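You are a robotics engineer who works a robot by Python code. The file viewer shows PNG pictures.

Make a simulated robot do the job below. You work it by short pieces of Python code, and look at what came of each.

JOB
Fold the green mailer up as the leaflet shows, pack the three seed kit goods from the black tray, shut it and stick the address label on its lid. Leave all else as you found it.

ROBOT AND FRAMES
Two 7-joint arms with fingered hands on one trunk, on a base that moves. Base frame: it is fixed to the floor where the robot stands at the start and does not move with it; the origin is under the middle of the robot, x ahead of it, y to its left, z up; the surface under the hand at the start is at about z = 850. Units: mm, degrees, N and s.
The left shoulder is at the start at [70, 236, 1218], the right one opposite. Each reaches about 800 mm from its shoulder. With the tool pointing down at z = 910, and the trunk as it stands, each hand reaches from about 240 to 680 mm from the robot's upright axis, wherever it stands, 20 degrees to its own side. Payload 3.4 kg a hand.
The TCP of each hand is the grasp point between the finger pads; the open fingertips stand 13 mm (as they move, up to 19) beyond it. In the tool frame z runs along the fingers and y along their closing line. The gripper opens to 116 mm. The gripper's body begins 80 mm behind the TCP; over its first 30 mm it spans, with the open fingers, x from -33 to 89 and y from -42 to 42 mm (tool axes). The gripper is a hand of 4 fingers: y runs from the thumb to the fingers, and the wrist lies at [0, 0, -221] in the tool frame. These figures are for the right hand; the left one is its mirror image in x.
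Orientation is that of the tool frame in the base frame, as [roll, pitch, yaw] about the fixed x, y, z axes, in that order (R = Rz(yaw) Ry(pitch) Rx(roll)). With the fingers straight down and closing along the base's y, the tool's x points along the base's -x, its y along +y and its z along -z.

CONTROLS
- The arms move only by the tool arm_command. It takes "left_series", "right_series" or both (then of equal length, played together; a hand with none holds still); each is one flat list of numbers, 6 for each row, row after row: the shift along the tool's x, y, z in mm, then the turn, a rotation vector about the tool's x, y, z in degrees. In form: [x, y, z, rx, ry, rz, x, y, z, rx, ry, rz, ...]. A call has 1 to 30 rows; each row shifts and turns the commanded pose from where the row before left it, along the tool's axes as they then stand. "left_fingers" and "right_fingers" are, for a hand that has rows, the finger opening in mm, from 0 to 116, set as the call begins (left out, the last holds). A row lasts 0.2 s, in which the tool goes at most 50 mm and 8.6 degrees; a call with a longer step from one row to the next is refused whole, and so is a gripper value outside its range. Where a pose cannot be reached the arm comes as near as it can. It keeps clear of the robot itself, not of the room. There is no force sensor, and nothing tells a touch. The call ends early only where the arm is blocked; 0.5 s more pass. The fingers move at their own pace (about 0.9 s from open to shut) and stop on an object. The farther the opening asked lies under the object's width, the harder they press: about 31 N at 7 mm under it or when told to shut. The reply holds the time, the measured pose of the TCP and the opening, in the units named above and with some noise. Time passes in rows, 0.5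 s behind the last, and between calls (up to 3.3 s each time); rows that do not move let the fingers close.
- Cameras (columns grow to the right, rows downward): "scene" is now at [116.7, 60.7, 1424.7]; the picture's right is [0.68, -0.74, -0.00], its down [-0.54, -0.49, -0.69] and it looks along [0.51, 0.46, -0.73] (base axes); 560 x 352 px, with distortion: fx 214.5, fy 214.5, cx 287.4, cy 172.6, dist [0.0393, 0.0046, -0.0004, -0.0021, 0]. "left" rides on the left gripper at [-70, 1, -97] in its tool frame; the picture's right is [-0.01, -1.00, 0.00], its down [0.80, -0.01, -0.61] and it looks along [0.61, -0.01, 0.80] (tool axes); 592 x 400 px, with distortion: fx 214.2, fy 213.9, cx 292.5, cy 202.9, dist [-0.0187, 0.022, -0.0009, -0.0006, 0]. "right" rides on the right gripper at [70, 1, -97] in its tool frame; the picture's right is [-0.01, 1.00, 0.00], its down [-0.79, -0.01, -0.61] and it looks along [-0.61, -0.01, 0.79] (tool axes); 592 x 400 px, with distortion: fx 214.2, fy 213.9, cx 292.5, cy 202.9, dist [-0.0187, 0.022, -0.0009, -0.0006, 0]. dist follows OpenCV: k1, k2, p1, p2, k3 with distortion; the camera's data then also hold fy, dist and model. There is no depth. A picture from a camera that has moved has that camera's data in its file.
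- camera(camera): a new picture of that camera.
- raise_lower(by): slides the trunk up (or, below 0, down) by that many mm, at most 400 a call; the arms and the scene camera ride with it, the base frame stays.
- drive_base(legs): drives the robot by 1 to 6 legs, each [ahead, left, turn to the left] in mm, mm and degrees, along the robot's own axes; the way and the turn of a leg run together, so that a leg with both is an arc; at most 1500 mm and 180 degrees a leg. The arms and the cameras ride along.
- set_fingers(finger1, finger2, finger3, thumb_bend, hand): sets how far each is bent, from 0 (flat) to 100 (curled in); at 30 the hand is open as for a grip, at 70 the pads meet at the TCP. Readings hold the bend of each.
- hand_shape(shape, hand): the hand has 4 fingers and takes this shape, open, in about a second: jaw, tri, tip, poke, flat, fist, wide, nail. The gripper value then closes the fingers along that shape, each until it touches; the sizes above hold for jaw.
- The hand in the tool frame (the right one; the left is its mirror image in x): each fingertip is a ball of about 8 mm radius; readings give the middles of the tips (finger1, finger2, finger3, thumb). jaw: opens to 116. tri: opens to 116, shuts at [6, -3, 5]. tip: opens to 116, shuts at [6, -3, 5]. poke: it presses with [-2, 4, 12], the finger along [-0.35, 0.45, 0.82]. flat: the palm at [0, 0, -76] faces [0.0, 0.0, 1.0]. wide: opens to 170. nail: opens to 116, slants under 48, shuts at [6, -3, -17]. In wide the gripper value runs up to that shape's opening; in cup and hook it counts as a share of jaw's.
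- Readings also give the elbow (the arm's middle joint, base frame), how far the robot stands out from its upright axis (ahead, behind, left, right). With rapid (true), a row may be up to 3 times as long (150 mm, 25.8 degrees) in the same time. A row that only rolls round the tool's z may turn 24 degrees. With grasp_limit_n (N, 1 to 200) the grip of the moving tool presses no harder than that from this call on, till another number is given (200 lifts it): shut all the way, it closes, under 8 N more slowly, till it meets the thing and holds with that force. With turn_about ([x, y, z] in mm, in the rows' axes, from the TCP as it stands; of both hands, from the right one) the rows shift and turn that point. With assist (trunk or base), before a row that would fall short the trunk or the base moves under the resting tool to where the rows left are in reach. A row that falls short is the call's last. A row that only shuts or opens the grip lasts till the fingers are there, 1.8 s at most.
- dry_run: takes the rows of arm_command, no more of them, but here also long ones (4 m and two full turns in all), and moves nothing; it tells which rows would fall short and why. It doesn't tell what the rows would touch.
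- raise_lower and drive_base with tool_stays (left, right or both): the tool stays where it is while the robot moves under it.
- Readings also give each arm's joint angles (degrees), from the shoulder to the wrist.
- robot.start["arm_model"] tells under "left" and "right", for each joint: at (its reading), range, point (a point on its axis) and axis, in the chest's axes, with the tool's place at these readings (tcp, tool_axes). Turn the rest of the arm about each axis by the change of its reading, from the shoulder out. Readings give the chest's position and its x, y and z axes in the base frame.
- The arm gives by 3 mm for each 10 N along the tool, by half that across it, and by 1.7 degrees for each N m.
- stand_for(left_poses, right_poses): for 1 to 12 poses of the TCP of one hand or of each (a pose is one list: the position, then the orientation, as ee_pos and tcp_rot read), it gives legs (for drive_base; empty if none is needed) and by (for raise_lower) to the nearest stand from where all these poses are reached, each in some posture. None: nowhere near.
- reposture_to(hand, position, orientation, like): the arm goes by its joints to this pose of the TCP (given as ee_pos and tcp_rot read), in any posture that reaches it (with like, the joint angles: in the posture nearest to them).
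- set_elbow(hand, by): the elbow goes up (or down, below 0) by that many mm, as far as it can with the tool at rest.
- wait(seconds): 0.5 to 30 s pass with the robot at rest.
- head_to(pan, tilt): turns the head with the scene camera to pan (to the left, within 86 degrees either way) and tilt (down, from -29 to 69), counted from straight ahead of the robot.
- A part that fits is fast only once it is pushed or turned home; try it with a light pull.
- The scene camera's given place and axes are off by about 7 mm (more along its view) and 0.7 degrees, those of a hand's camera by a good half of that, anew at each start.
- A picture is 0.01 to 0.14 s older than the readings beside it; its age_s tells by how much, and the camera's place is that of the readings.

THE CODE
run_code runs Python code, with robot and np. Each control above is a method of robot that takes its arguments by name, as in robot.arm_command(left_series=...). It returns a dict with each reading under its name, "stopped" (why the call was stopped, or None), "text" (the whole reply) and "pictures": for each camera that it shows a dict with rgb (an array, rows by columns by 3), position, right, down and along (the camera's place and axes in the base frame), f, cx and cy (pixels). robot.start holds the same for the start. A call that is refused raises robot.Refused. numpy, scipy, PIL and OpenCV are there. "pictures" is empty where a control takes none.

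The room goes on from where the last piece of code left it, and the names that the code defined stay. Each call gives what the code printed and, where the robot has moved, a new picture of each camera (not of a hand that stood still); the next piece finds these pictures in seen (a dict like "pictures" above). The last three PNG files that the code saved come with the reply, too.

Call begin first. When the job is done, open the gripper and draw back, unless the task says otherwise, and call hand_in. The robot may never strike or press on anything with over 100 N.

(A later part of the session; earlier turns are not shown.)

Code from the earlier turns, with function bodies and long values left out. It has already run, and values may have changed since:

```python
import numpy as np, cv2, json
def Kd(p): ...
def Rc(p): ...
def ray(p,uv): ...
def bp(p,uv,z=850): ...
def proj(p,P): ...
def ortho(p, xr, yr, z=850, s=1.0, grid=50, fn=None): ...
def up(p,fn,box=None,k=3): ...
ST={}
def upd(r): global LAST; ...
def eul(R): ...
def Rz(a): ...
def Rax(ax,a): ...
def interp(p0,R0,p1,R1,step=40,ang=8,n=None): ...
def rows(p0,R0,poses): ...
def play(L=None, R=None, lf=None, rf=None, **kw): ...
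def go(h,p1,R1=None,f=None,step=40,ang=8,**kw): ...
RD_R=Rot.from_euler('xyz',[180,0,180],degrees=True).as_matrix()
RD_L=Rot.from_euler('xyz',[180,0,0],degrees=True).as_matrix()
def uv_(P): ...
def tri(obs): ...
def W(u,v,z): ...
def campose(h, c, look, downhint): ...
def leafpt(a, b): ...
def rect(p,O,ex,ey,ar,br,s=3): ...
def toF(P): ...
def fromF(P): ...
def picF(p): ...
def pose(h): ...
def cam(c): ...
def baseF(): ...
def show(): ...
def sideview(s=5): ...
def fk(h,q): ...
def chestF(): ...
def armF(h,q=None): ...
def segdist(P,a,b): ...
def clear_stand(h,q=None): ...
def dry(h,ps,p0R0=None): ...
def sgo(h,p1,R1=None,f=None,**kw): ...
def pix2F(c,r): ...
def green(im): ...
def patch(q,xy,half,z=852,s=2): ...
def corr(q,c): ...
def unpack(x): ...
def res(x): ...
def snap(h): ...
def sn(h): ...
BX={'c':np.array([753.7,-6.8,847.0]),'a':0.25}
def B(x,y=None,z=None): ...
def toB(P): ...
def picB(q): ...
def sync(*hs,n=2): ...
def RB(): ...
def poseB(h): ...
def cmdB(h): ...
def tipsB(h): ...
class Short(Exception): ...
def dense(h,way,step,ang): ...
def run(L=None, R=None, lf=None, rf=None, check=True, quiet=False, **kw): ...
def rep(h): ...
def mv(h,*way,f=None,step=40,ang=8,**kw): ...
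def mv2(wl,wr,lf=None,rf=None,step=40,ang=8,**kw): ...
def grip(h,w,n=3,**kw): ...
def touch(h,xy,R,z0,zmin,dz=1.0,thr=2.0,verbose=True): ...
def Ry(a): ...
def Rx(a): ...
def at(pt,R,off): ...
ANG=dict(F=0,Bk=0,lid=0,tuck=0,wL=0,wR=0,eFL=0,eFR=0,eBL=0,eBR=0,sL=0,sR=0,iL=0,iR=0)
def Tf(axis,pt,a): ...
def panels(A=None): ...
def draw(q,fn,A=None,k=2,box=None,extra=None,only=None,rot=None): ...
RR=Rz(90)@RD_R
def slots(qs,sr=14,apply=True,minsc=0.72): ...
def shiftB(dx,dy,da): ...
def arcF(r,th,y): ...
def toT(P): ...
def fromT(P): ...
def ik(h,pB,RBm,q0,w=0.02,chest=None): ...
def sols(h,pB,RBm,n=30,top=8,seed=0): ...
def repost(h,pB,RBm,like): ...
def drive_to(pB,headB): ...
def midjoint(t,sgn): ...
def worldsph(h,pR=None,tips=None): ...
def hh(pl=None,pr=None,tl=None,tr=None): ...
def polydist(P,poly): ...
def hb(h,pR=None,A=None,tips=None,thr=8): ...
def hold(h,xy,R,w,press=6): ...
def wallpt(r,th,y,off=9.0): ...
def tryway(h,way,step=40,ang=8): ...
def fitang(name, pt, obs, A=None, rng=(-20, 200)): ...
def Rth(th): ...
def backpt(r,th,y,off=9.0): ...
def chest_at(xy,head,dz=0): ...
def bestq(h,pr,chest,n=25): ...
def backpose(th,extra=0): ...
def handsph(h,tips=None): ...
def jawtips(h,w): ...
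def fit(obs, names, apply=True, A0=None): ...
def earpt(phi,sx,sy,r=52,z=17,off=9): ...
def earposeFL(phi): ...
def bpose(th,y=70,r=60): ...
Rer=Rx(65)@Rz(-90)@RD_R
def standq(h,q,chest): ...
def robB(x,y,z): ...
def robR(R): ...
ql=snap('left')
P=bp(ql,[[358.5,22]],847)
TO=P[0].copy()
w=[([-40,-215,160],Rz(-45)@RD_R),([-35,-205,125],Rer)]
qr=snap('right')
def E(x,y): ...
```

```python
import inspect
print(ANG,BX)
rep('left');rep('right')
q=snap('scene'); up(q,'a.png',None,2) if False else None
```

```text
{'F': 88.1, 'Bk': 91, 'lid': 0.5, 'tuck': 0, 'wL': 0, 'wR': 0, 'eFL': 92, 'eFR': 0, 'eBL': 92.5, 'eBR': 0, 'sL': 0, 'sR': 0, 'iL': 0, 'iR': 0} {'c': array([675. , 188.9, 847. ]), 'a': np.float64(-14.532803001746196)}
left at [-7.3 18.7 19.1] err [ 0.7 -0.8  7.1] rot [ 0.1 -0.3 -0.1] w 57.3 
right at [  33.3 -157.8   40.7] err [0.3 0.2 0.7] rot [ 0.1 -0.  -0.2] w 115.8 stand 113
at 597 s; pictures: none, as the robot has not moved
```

```python
E=lambda x,y:([x,y,40],Rer)
mv('right',E(12,-158))
mv('right',E(10,-157),E(8,-156),E(8,-156),f=80)
mv('right',E(5,-153),E(2,-149),E(0,-146),f=46)
rep('left');rep('right')
ANG['eFR']=60
q=snap('scene'); draw(q,'a.png',k=2)
q=snap('right'); up(q,'b.png',None,2)
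```

```text
right at [  12.6 -157.6   41.1] err [0.6 0.4 1.1] rot [ 0.1 -0.  -0.3] w 115.8 stand 115
right at [   8.3 -156.8   40.4] err [ 0.3 -0.8  0.4] rot [ 0.1  0.1 -0.1] w 36.5 stand 117
right at [   1.  -147.    40.4] err [ 1.  -1.   0.4] rot [ 0.1  0.1 -0.1] w 40.2 stand 124
left at [-7.3 18.6 19.3] err [ 0.7 -0.9  7.3] rot [-0.1  0.  -0.1] w 56.0 
right at [   1.  -147.    40.4] err [ 1.  -1.   0.4] rot [ 0.1  0.1 -0.1] w 40.2 stand 124
at 601 s; pictures: scene, right, a.png, b.png
```

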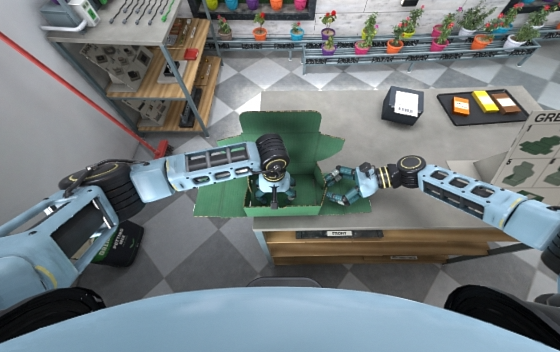

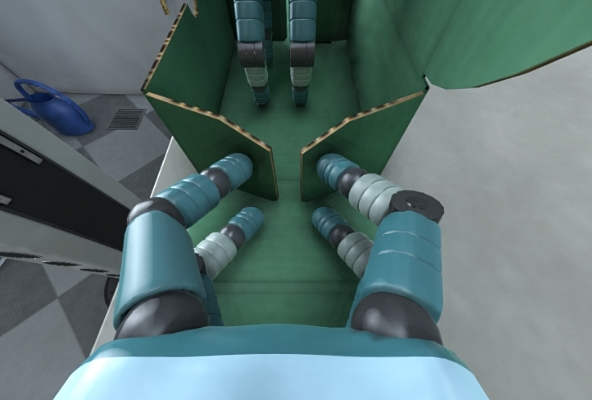

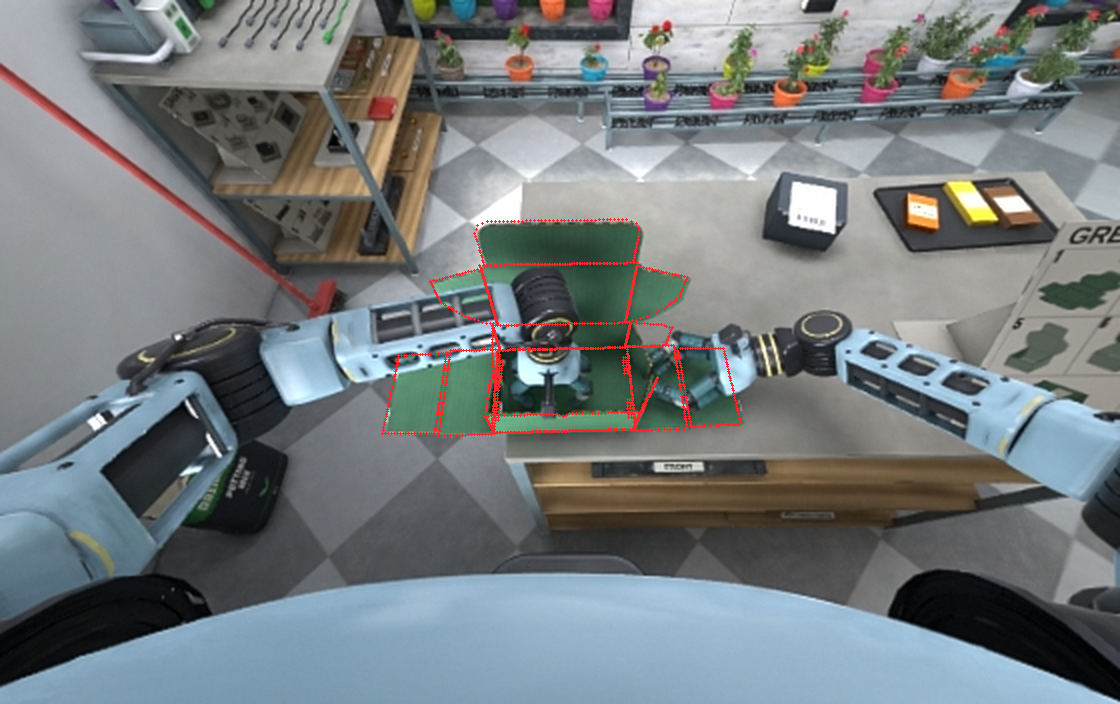

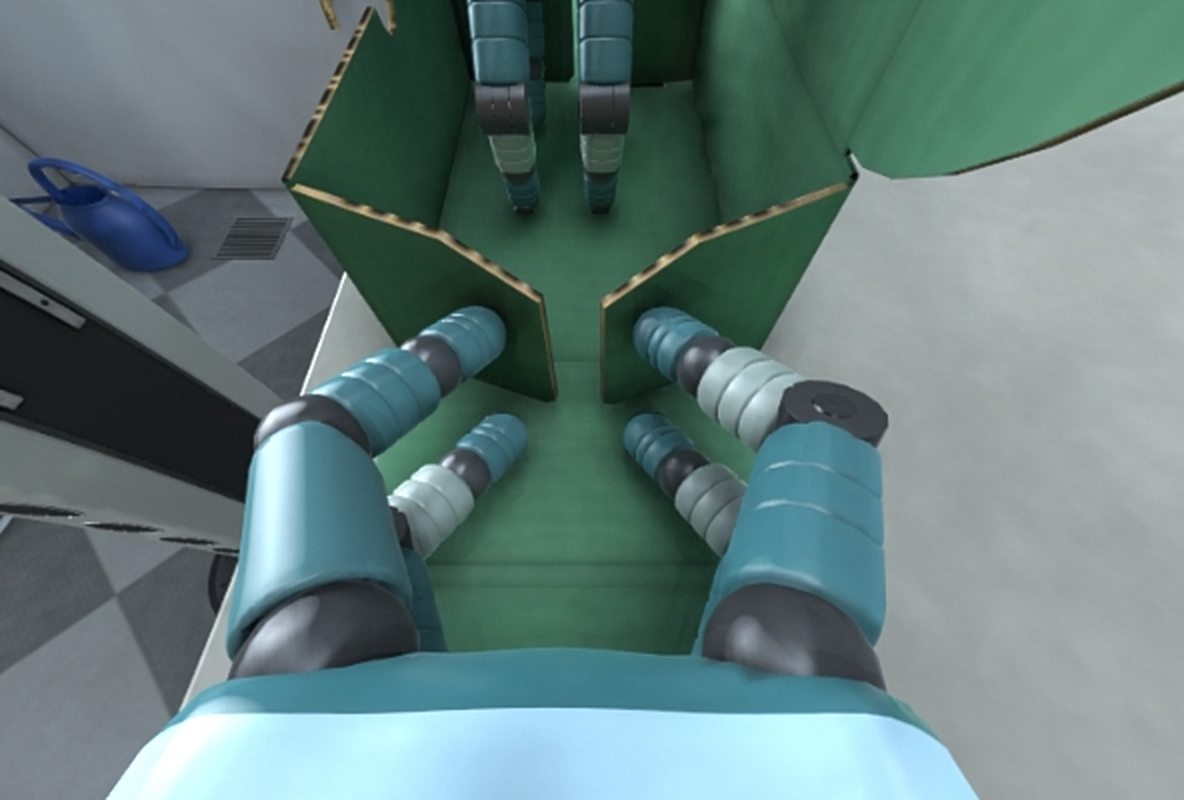

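```python
print(tipsB('right'))
mv('right',E(0,-135),E(0,-122),f=46,step=8)
print(tipsB('right')); rep('left')
mv('right',E(0,-105),step=8)
print(tipsB('right')); rep('left')
q=snap('right'); up(q,'b.png',None,2)
```

```text
[[  32.  -135.8   55.1]
 [  25.1 -152.5   21.9]
 [ -22.5 -152.2   22.2]
 [ -24.9 -136.1   56.6]]
right at [  -0.6 -123.4   40.4] err [-0.6 -1.4  0.4] rot [0.1 0.1 0. ] w 43.8 stand 141
[[  28.2 -112.3   55.8]
 [  28.5 -127.6   21.3]
 [ -29.2 -126.7   21. ]
 [ -30.1 -111.9   56.5]]
left at [-7.3 18.6 19.1] err [ 0.7 -0.9  7.1] rot [ 0.   0.  -0.1] w 55.8 
right at [  -0.7 -106.1   40.1] err [-0.7 -1.1  0.1] rot [ 0.2  0.1 -0.1] w 44.3 stand 152
[[  28.1  -95.2   55.6]
 [  28.4 -110.4   21. ]
 [ -31.5 -110.2   20.9]
 [ -30.2  -94.6   56.2]]
left at [-7.3 18.6 19.4] err [ 0.7 -0.9  7.4] rot [-0.  -0.1 -0.1] w 55.8
at 604 s; pictures: scene, right, b.png
```

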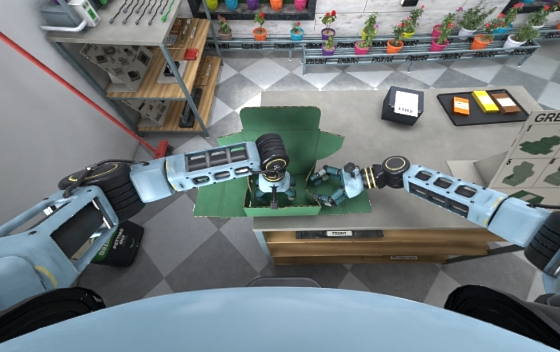

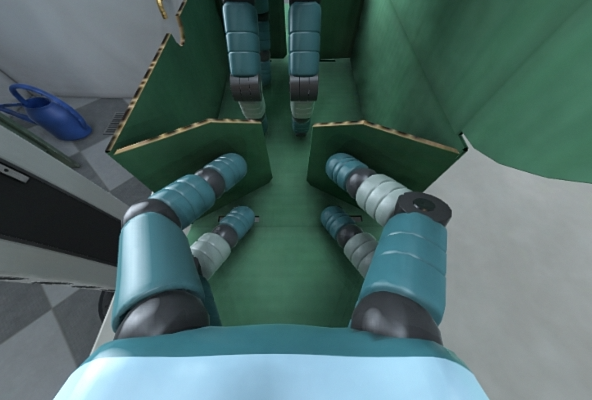

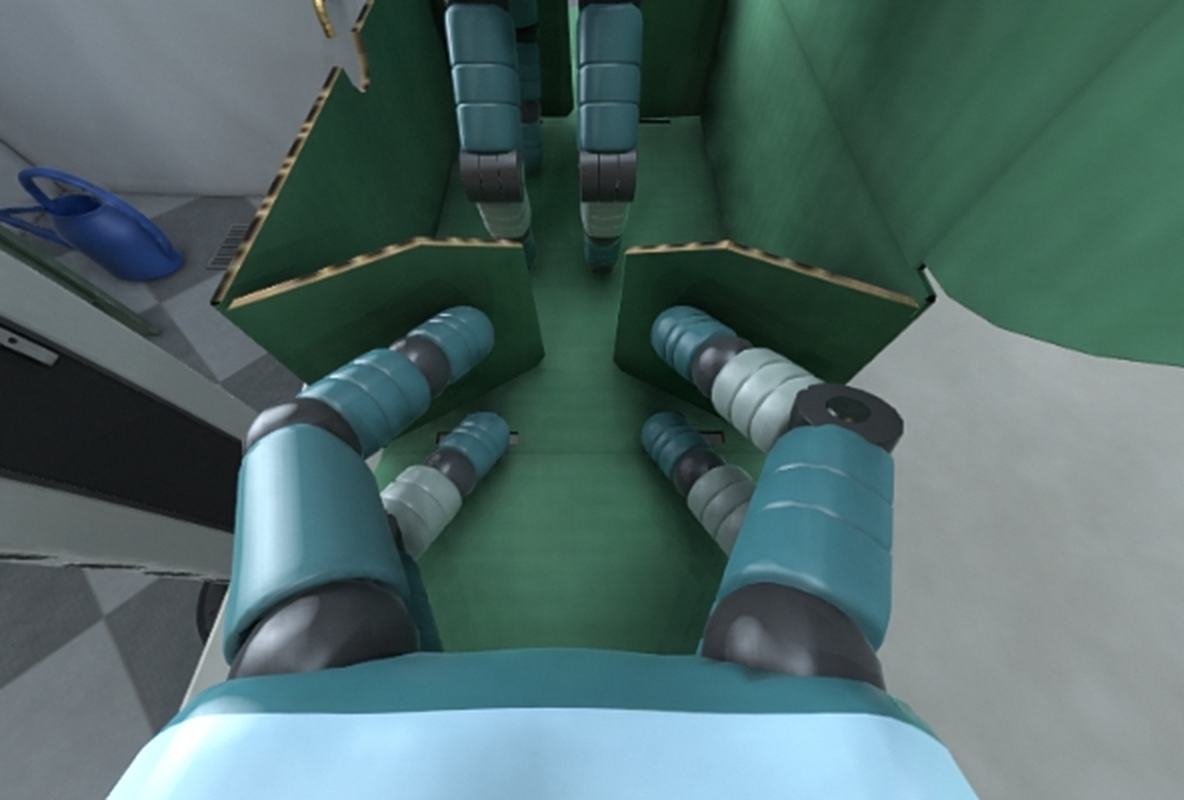

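```python
E2=lambda x,y,z:([x,y,z],Rer)
mv('right',E2(0,-95,37),E2(0,-81,36),step=7)
print(tipsB('right')); rep('left')
q=snap('right'); up(q,'a.png',None,2)
mv('right',E2(0,-110,38),E2(0,-150,42),E2(0,-190,50),step=15)
q=snap('right'); ANG['eFR']=90;ANG['eBR']=90; draw(q,'b.png',k=2)
```

```text
right at [  0.3 -81.3  36.5] err [ 0.3 -0.3  0.5] rot [0.3 0.1 0. ] w 43.9 stand 166
[[ 29.1 -70.3  52. ]
 [ 29.5 -85.4  17.3]
 [-30.4 -85.3  17.3]
 [-29.2 -69.8  52.6]]
left at [-7.3 19.2 19. ] err [ 0.7 -0.3  7. ] rot [-0.2  0.  -0.1] w 57.4 
right at [  -1.1 -190.6   51. ] err [-1.1 -0.6  1. ] rot [ 0.2  0.  -0.3] w 46.4 stand 92
at 608 s; pictures: scene, right, a.png, b.png
```

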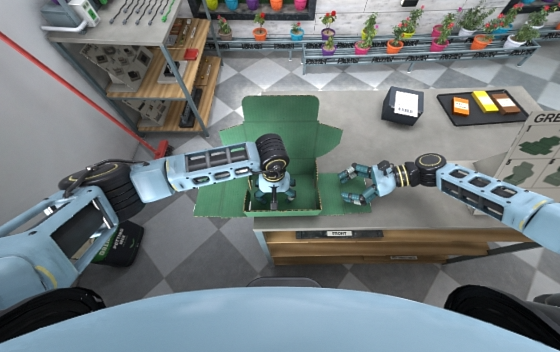

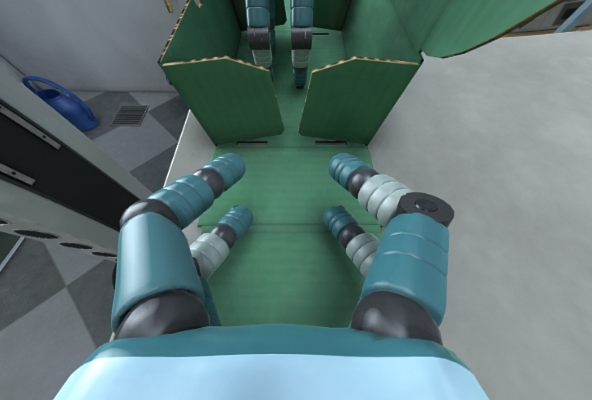

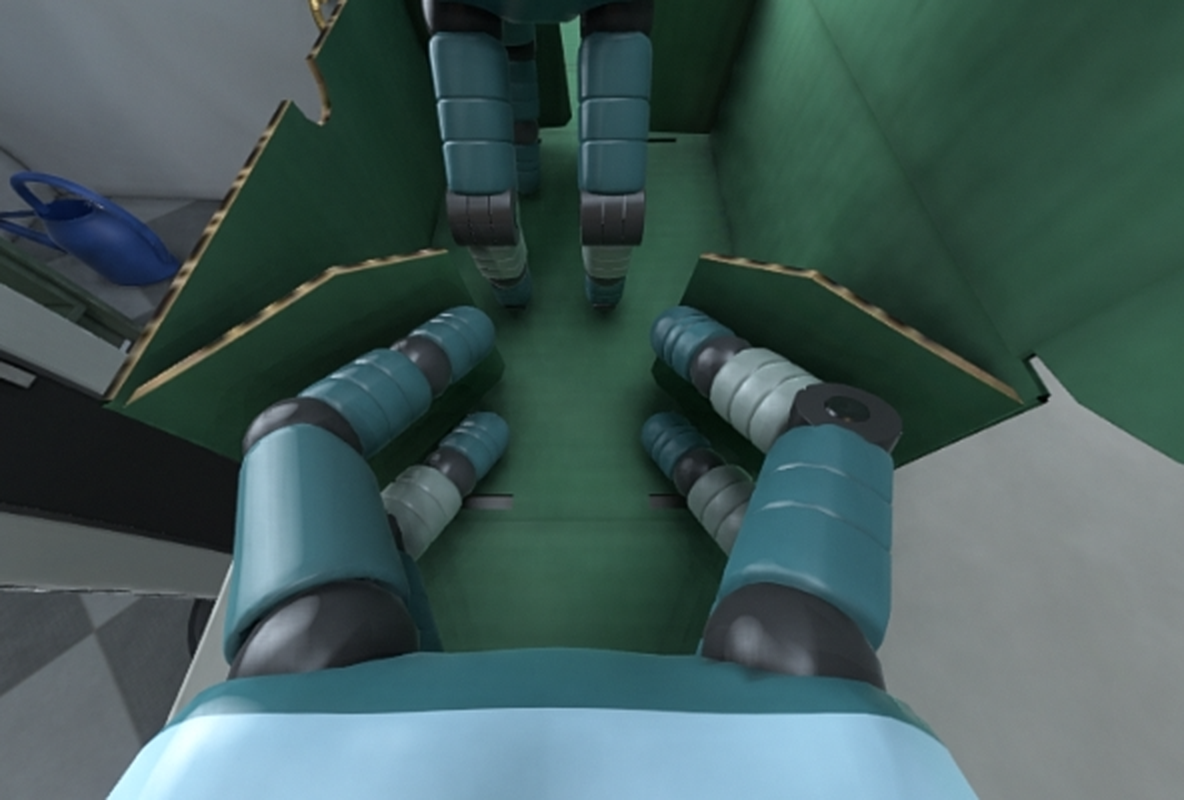

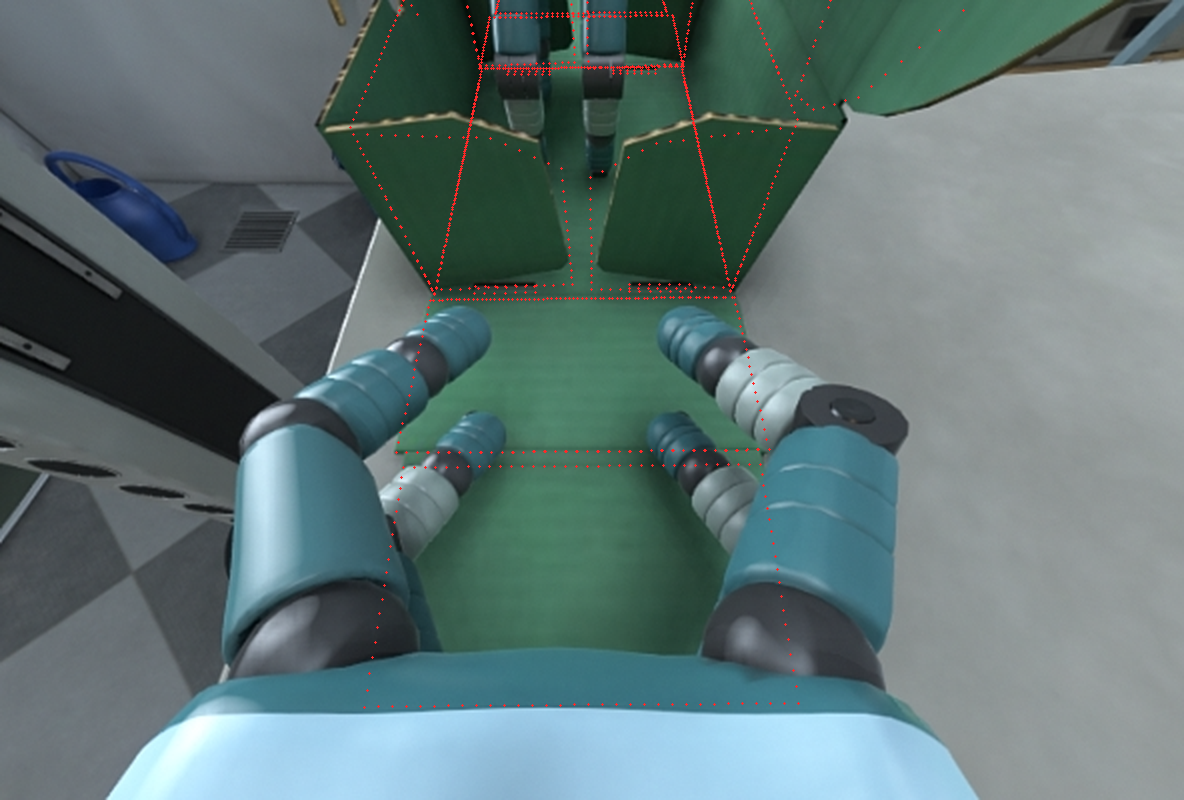

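```python
h2=lambda u,v:((u+.5)/2-.5,(v+.5)/2-.5)
qr=q
slots([qr],apply=False)
fit([(qr,'F',5,h2(318,126)),(qr,'Bk',2,h2(846,122)),(qr,'eFR',2,h2(538,141)),(qr,'eFR',3,h2(454,115)),(qr,'eFR',1,h2(568,268)),(qr,'eBR',2,h2(624,146)),(qr,'eBR',3,h2(712,116)),(qr,'eBR',1,h2(599,270))],['F','Bk','eFR','eBR','dx','dy','dz'],apply=False)
fit([(qr,'F',5,h2(318,126)),(qr,'Bk',2,h2(846,122)),(qr,'eFR',2,h2(538,141)),(qr,'eFR',3,h2(454,115)),(qr,'eFR',1,h2(568,268)),(qr,'eBR',2,h2(624,146)),(qr,'eBR',3,h2(712,116)),(qr,'eBR',1,h2(599,270))],['F','Bk','eFR','eBR'],apply=True)
draw(qr,'a.png',k=2)
draw(snap('scene'),'b.png',k=5,box=(180,80,400,230))
up(snap('left'),'c.png',None,2)
```

```text
slot 1 -1 [2. 2.] 0.9 217
  slot -1 -1 [-1.3  2.7] 0.93 217
shift [ 1.2  2.3 -0.5] res 1.7
{'F': 80.7, 'Bk': 80.2, 'eFR': 91.2, 'eBR': 88.5, 'dx': 0.4, 'dy': -1.2, 'dz': 1.8} res [-0.1  0.3  0.5 -1.8 -1.5 -0.1  0.9  1.1  0.6 -0.4  2.2 -1.1 -2.2  0.7 -1.3  0.6]
{'F': 80.3, 'Bk': 79.0, 'eFR': 92.0, 'eBR': 88.3} res [ 0.6  2.3 -0.1  0.5 -2.5  0.1  0.4  2.1  0.1 -1.   3.6 -0.9 -1.   1.7 -1.4  0.2]
at 608 s; pictures: a.png, b.png, c.png
```

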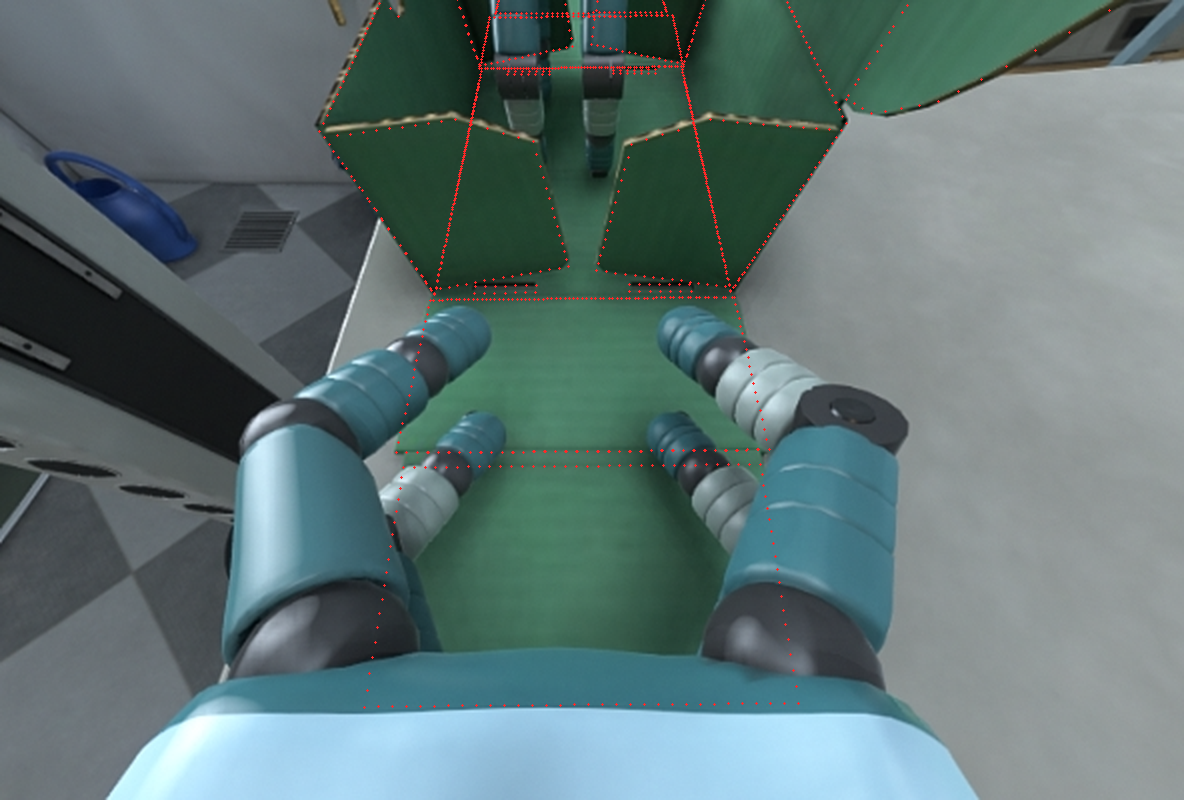

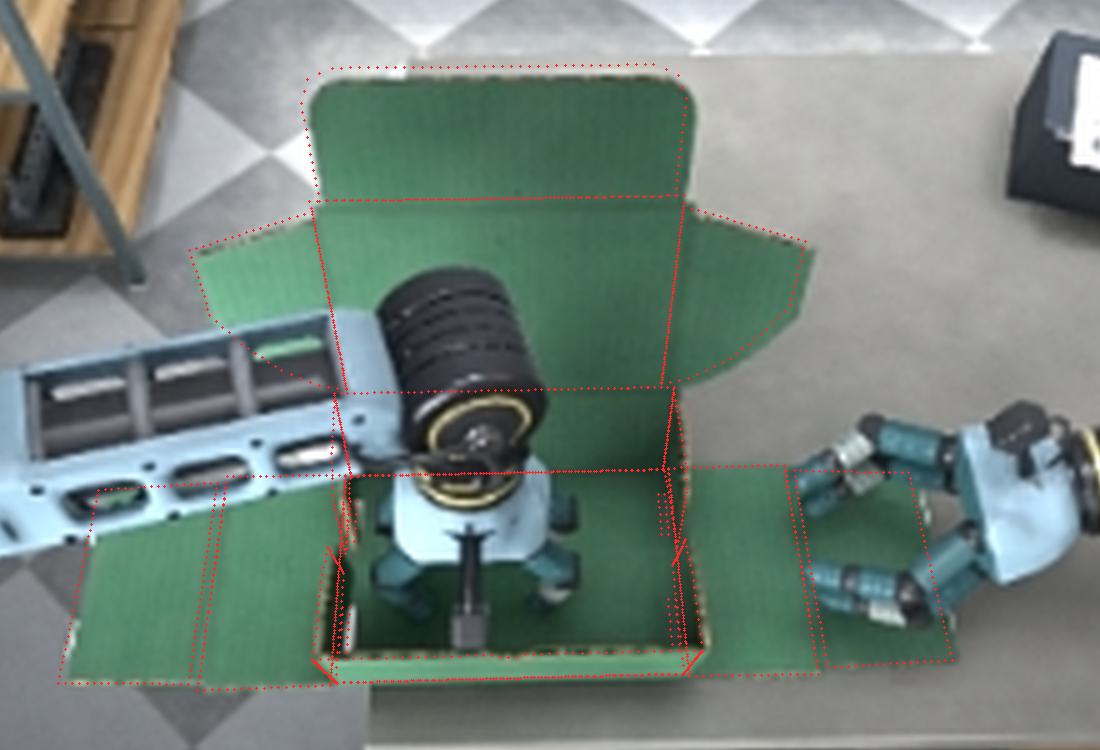

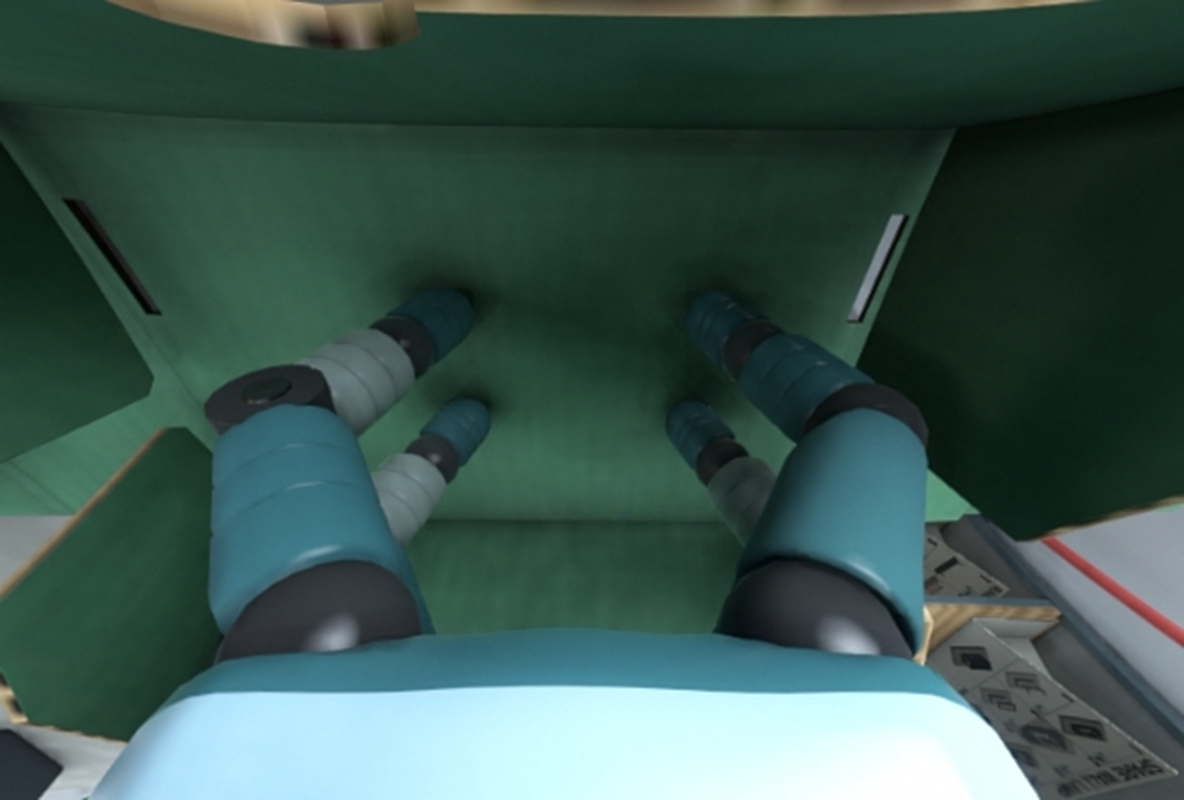

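```python
mv('right',E2(0,-200,60),step=15)
r=robot.hand_shape(shape='wide',hand='right'); print(r['text'][:1500])
```

```text
right at [  -0.3 -199.4   60.3] err [-0.3  0.6  0.3] rot [ 0.1 -0.  -0.2] w 46.4 stand 85
clock: 609.3
left_ee_pos: [865.9, 177.7, 865.8]
left_tcp_rot: [179.9, -0.1, -167.7]
left_gripper_width: 52.6
left_shape: jaw
left_bend: [52.0, 52.0, 50.0, 53.0]
left_fingertips: [[-19.4, 34.4, 4.8], [19.2, 35.1, 4.8], [19.3, -37.5, 4.8], [-17.9, -33.4, 4.9]]
left_joint angles: [52.6, 20.6, -81.9, 95.2, -125.2, 87.0, 164.1]
left_elbow: [1031.0, -78.0, 1119.0]
right_ee_pos: [812.1, 388.6, 907.1]
right_tcp_rot: [-179.9, -65.2, -77.8]
right_gripper_width: 169.9
right_shape: wide
right_bend: [0.0, 0.0, 1.0, 0.0]
right_fingertips: [[19.2, 92.3, -12.0], [-19.2, 92.0, -11.6], [-19.7, -91.7, -10.7], [19.0, -93.2, -11.5]]
right_joint angles: [35.5, 63.1, -68.8, 84.1, 145.1, -60.4, -22.0]
right_elbow: [1000.9, 701.3, 1162.2]
trunk travel left (down, up): [-784.0, 156.0]
robot x, y, heading: [1255.9, 272.5, -168.8]
stands out: [513.0, 263.0, 366.0, 536.0]
chest position: [1249.2, 276.6, 1278.7]
chest axes: [[-0.9816, -0.191, -0.0007], [0.191, -0.9816, 0.0017], [-0.0011, 0.0016, 1.0]]
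head pan, tilt: [-0.1, 59.9]
at 609 s; pictures: scene, right, left
```

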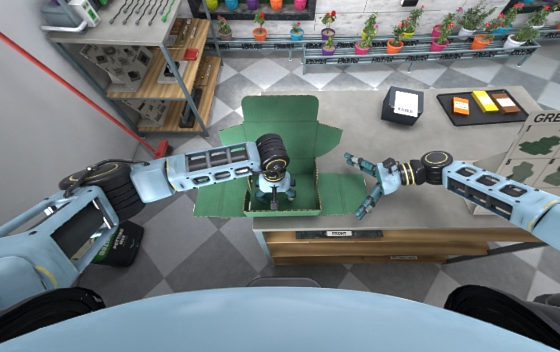

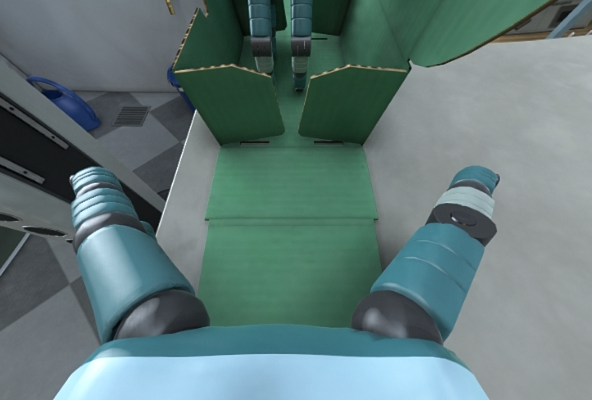

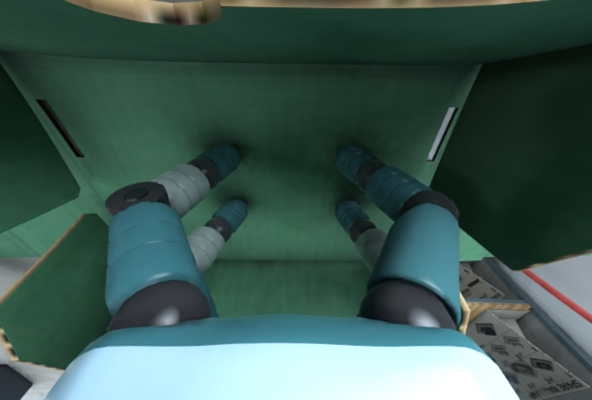

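```python
upd(r)
tw=ST['right_fingertips']
for y in(-110,-100,-92,-85):
    print(y,hb('right',(np.array([-0.5,y,33.]),Rer),None,tw),'|',hb('right',(np.array([-0.5,y,33.]),Rer),{'F':90,'Bk':90},jawtips('right',142)))
```

```text
-110 F:6(23) Bk:5(0) eFR:6(23) eBR:5(0) | F:0(23) Bk:0(20) eFR:0(23) eBR:0(20) sR:8(2)
-100 F:-1(23) Bk:-3(20) eFR:-1(23) eBR:-3(20) | F:-4(23) Bk:-4(20) eFR:-4(23) eBR:-4(20)
-92 F:-8(23) Bk:-8(20) eFR:-8(23) eBR:-8(20) | F:-7(23) Bk:-7(20) eFR:-6(23) eBR:-6(20)
-85 F:-8(23) Bk:-9(20) eFR:-9(23) eBR:-9(20) | F:-9(23) Bk:-9(20) eFR:-7(23) eBR:-7(20)
at 609 s; pictures: none, as the robot has not moved
```

```python
mv('right',E2(-0.5,-150,36),E2(-0.5,-115,33),step=20)
mv('right',E2(-0.5,-101,33),step=6)
q=snap('right'); up(q,'a.png',None,2)
grip('right',142,n=5,grasp_limit_n=8)
print(tipsB('right')); rep('left')
q=snap('right'); draw(q,'b.png',{'F':90,'Bk':90},k=2)
```

```text
right at [  -1.9 -115.2   33.1] err [-1.4 -0.2  0.1] rot [ 0.1  0.  -0.1] w 168.9 stand 147
right at [  -0.2 -102.5   32.6] err [ 0.3 -1.5 -0.4] rot [ 0.1  0.  -0.1] w 168.9 stand 155
right at [  -0.1 -102.4   33.6] err [ 0.4 -1.4  0.6] rot [ 0.1 -0.  -0.2] w 143.7 stand 154
[[  84.3 -100.2   53.4]
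 [  75.9 -112.4   17.4]
 [ -74.3 -111.7   16.8]
 [ -79.9  -97.9   52.2]]
left at [-8.5 18.4 19.1] err [-0.5 -1.1  7.1] rot [ 0.1 -0.2  0. ] w 56.3
at 615 s; pictures: scene, right, left, a.png, b.png
```

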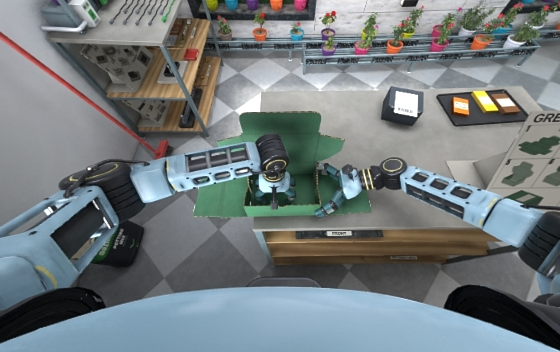

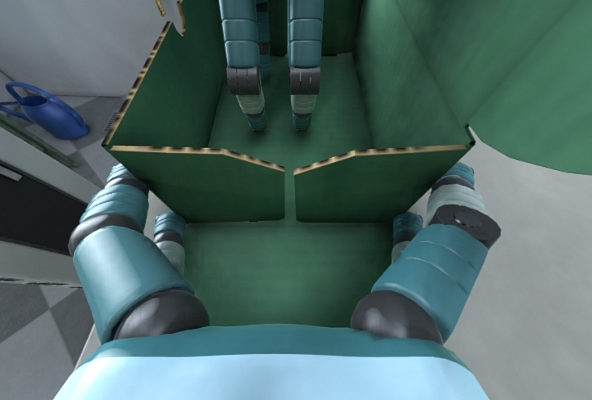

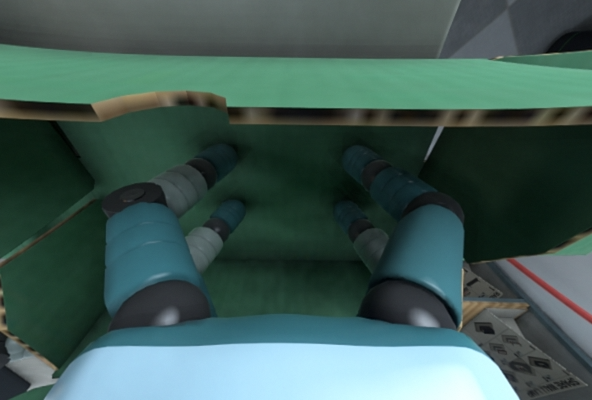

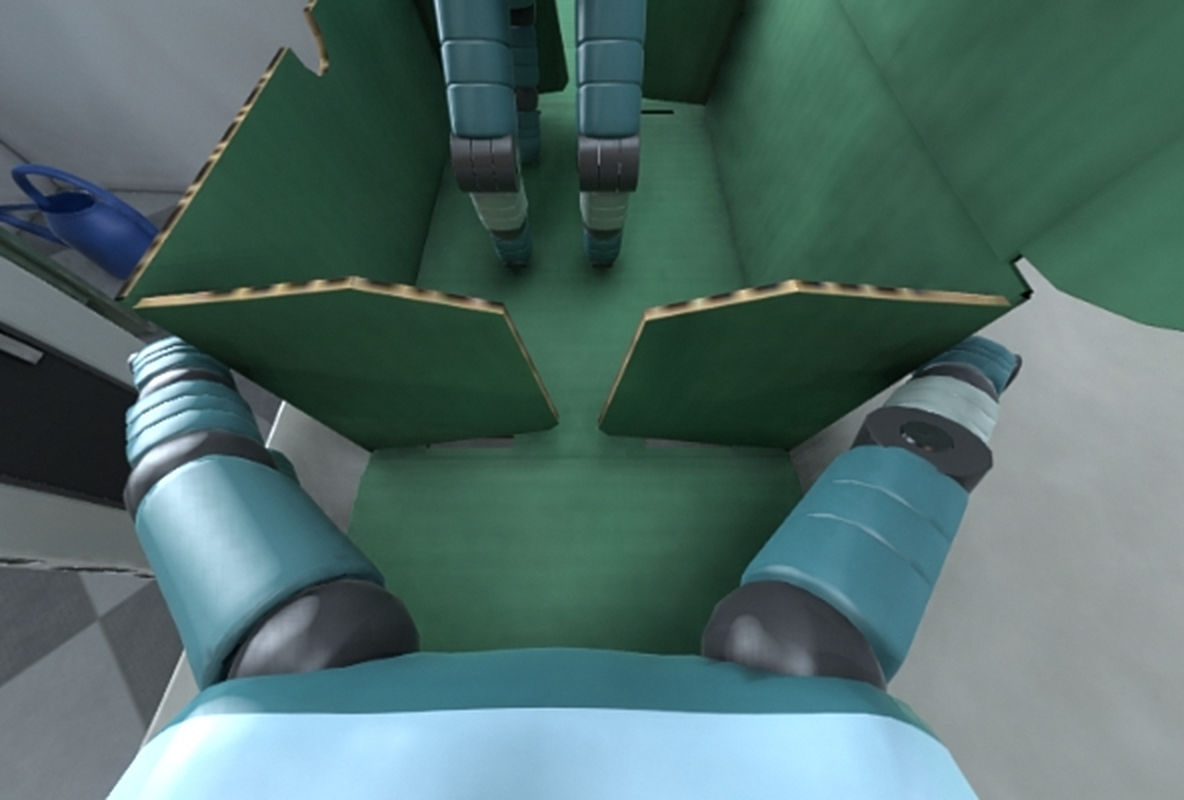

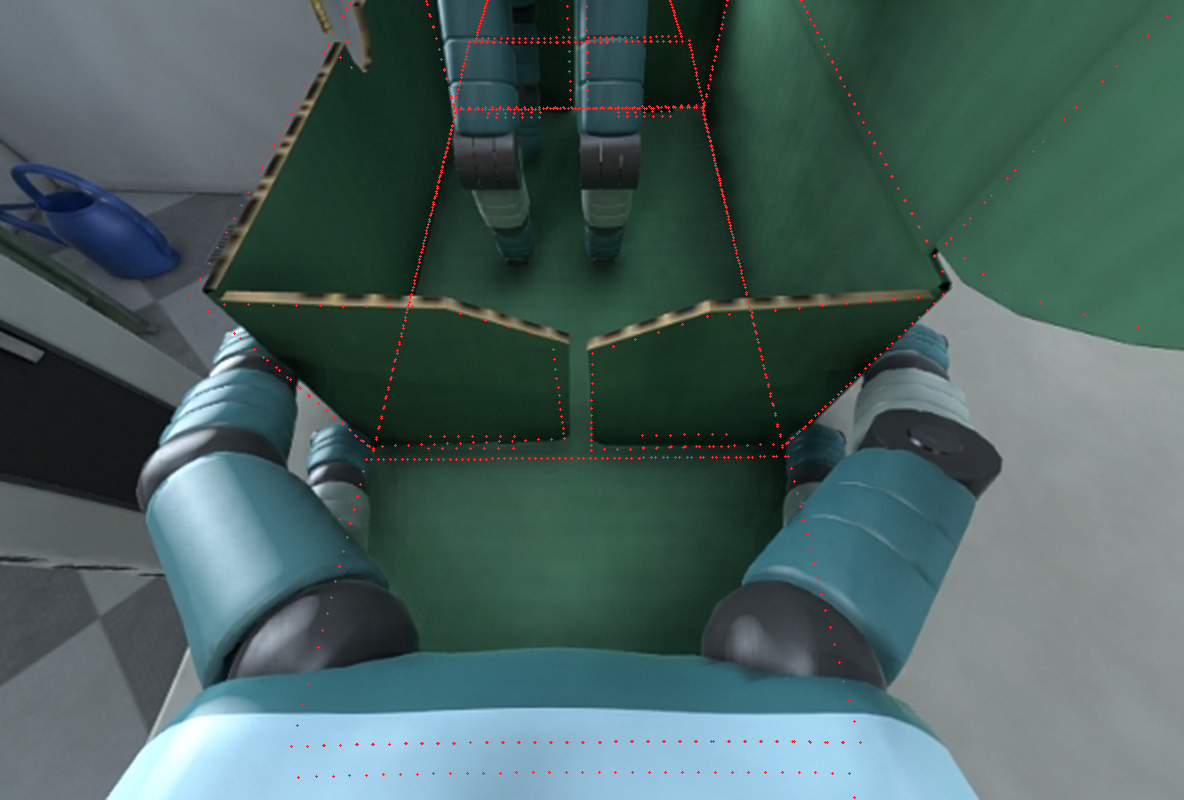

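```python
grip('right',170,n=4)
mv('right',E2(-0.5,-150,40),E2(0,-230,70),step=20)
qr=snap('right'); ANG.update(F=90,Bk=90); draw(qr,'a.png',k=3,box=(120,0,592,260))
qs=snap('scene'); draw(qs,'b.png',k=5,box=(180,80,400,230))
```

```text
right at [  -0.3 -101.9   33.9] err [ 0.2 -0.9  0.9] rot [ 0.1  0.  -0.1] w 167.7 stand 155
right at [  -1.2 -230.9   69.6] err [-1.2 -0.9 -0.4] rot [ 0.2  0.  -0.1] w 167.7 stand 58
at 619 s; pictures: scene, right, a.png, b.png
```

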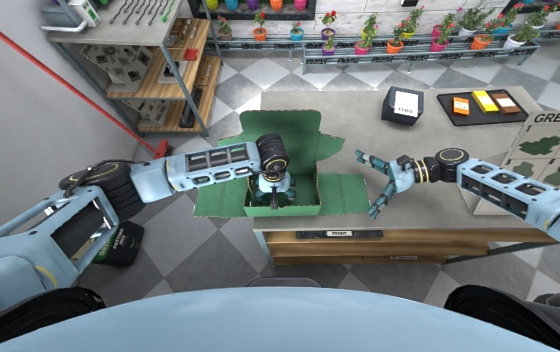

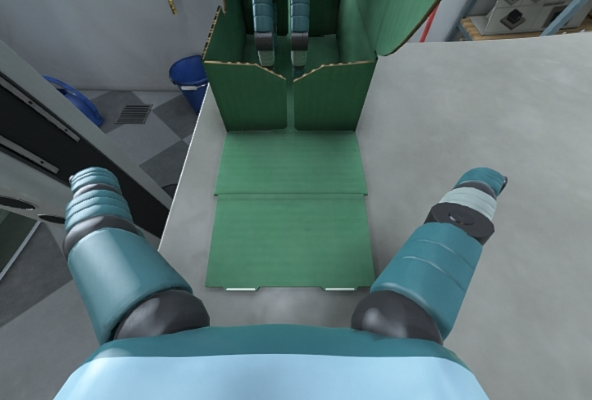

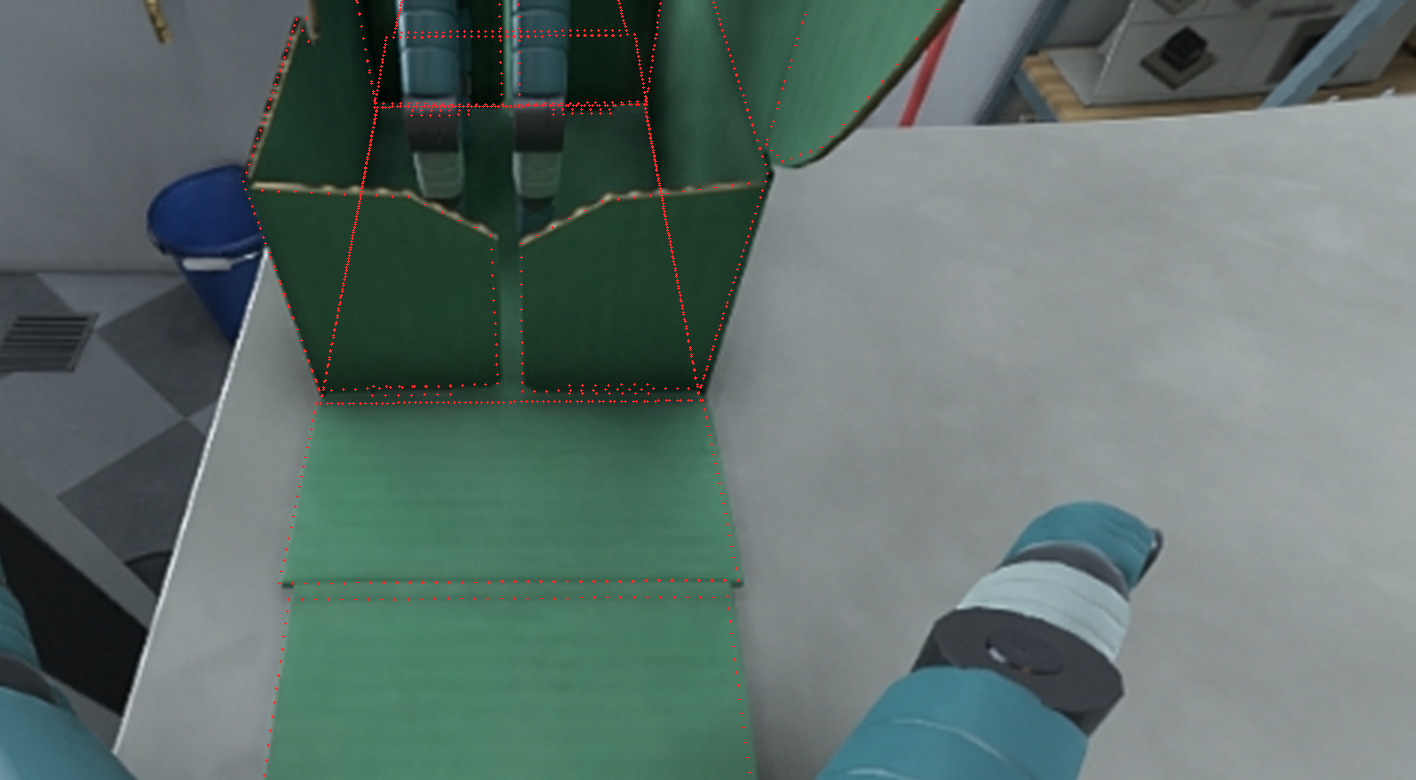

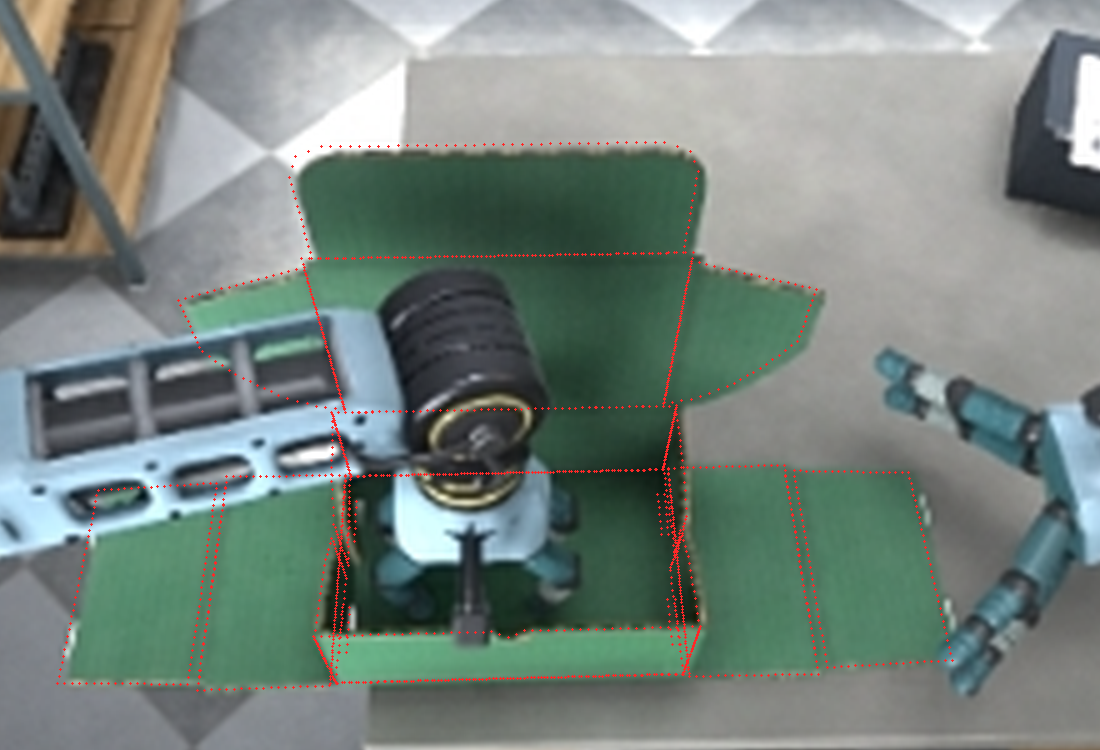

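```python
dr=lambda a:np.array([np.cos(np.radians(a)),np.sin(np.radians(a))])
def Upt(al,i,r=56,off=9):
    P=np.array([107.5,0.8])+78*dr(al)+6*dr(al+i/2)+r*dr(al+i)
    return P+off*dr(al+i-90)
def sidepose(s,U,tau,w,x=-3):
    e=np.array([-np.cos(np.radians(tau)),np.sin(np.radians(tau))]); d=np.array([-np.sin(np.radians(tau)),-np.cos(np.radians(tau))])
    T=U-(w/2+8)*e-5*d
    return np.array([x,s*T[0],T[1]]),(Rx(-tau)@RD_L if s>0 else Rx(tau)@RD_R)
def rollstate(i,yo=116.8,tmax=75,r=56):
    U=Upt(90,i,r)
    if i<=100:
        w=66; tau=min(tmax,np.degrees(np.arccos(np.clip((yo-U[0])/(w+16),-1,1))))
        if i>70: 
            tau=np.interp(i,[70,100],[38.5,18]); w=(yo-U[0])/np.cos(np.radians(tau))-16
    else:
        tau=np.interp(i,[100,135,180],[18,4,0]); w=(yo-U[0])/np.cos(np.radians(tau))-16
    return U,tau,w
holdR=(np.array([-1,-58,19.]),RR)
PATH=[]
for al in(-8,0,30,60,90):
    P=sidepose(1,Upt(al,0),75,66); PATH.append(P)
    print(al,P[0].round(),hb('left',P,{'sL':max(al,0)},jawtips('left',66)))
for i in(20,45,70,90,100,120,135,150,165,180):
    U,tau,w=rollstate(i); P=sidepose(1,U,tau,w); PATH.append(P)
    print(i,P[0].round(),round(tau),round(w),hb('left',P,{'sL':90,'iL':i},jawtips('left',w),thr=5),hh(P,holdR,jawtips('left',w),jawtips('right',56)))
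print(hb('right',holdR,None,jawtips('right',56),thr=15))
```

```text
-8 [ -3. 260. -66.] iL:4(21)
0 [ -3. 263. -47.] iL:-8(20)
30 [ -3. 249.  25.] iL:-0(20)
60 [ -3. 201.  79.] iL:-0(0)/4(20)
90 [ -3. 132. 102.] iL:-2(0)
20 [ -3. 111. 102.] 75 66 eFL:3(3) eBL:4(2) sL:-2(2) iL:-3(0) (81, 1, 34)
45 [-3. 99. 99.] 57 66 eFL:3(3) eBL:4(2) sL:-2(2) iL:-3(0) (58, 1, 34)
70 [-3. 89. 88.] 41 66 eFL:4(3) eBL:4(2) sL:-2(2) iL:-3(0) (42, 1, 34)
90 [-3. 84. 80.] 25 61 eFL:4(3) eBL:4(2) sL:-1(2) iL:-3(0) (37, 21, 34)
100 [-3. 83. 75.] 18 58 eFL:4(3) eBL:5(2) sL:-1(2) iL:-3(0) (32, 21, 34)
120 [-3. 84. 61.] 10 53 eFL:4(3) eBL:5(2) sL:-1(2) iL:-3(0) (28, 21, 34)
135 [-3. 87. 51.] 4 45 eFL:4(3) eBL:5(2) sL:-1(2) iL:-3(0) (33, 21, 34)
150 [-3. 92. 40.] 3 35 eFL:4(3) eBL:5(2) sL:-1(2) iL:-2(0) (43, 11, 34)
165 [-3. 98. 32.] 1 22 eFL:4(3) eBL:5(2) sL:-1(2) iL:-2(0) (51, 32, 32)
180 [ -3. 105.  28.] 0 8 eFL:-1(0) eBL:-2(1) sL:-1(2) iL:-2(0) (53, 32, 32)
base:1(2) F:8(20) Bk:9(22) tuck:14(32) table:4(0)
at 619 s; pictures: none, as the robot has not moved
```

```python
def pathmargin(h,path,chest,nb=4,ref=None):
    ref=len(path)//2 if ref is None else ref
    best=(-99,None)
    for m0,q0 in bestq(h,path[ref],chest,n=10)[:nb]:
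        ms=[m0];ok=True;Q={ref:q0}
        for rng_ in(range(ref+1,len(path)),range(ref-1,-1,-1)):
            q=q0
            for k in rng_:
                q,e,m=ik(h,path[k][0],path[k][1],q,chest=chest); Q[k]=q
                ms.append(m if e<1 else -e)
        if min(ms)>best[0]: best=(min(ms),[Q[k] for k in range(len(path))])
    return best
for xy,head in[((-409,4),0),((-409,100),0),((-400,150),-15),((-380,220),-20),((-330,300),-35),((-380,300),-25)]:
    for dz in(0,-80):
        ch=chest_at(xy,head,dz)
        m,Q=pathmargin('left',PATH,ch)
        mr,Qr=pathmargin('right',[(np.array([-1,-58,140.]),RR),holdR],ch)
        print(xy,head,dz,'L',round(m),'R',round(mr),None if Qr is None else standq('right',Qr[1],ch))
```

```text
(-409, 4) 0 0 L -20 R 21 210
(-409, 4) 0 -80 L 18 R 21 241
(-409, 100) 0 0 L 27 R 25 254
(-409, 100) 0 -80 L 25 R 26 252
(-400, 150) -15 0 L 11 R 24 318
(-400, 150) -15 -80 L 1 R 18 333
(-380, 220) -20 0 L 25 R 25 368
(-380, 220) -20 -80 L 13 R 18 375
(-330, 300) -35 0 L 16 R 25 420
(-330, 300) -35 -80 L 5 R 17 411
(-380, 300) -25 0 L 30 R 27 418
(-380, 300) -25 -80 L 18 R 18 408
at 619 s; pictures: none, as the robot has not moved
```

```python
mv('left',([-8,22,30],RD_L),step=8); mv('left',([-10,22,130],RD_L),([-20,60,190],RD_L),([-20,220,190],Rx(-30)@RD_L))
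mv('right',([-10,-240,130],Rer))
upd(robot.hand_shape(shape='jaw',hand='right'))
print(tryway('right',[([-25,-200,190],Rx(30)@RR),([-25,-165,170],RR)]))
print(np.round(Rer,2),np.round(RR,2))
```

```text
left at [-8.3 22.5 30. ] err [-0.3  0.5  0. ] rot [ 0.1  0.1 -0.1] w 55.6 
left at [-19.6 222.3 190.8] err [0.4 2.3 0.8] rot [ 0. -0.  0.] w 55.9 
right at [  -8.9 -237.2  128.8] err [ 1.1  2.8 -1.2] rot [-0.3  0.1  0.1] w 167.7 stand 57
every row is in reach
[[-0.   1.   0. ]
 [ 0.4 -0.   0.9]
 [ 0.9  0.  -0.4]] [[-0. -1. -0.]
 [-1.  0.  0.]
 [ 0.  0. -1.]]
at 624 s; pictures: scene, right, left
```

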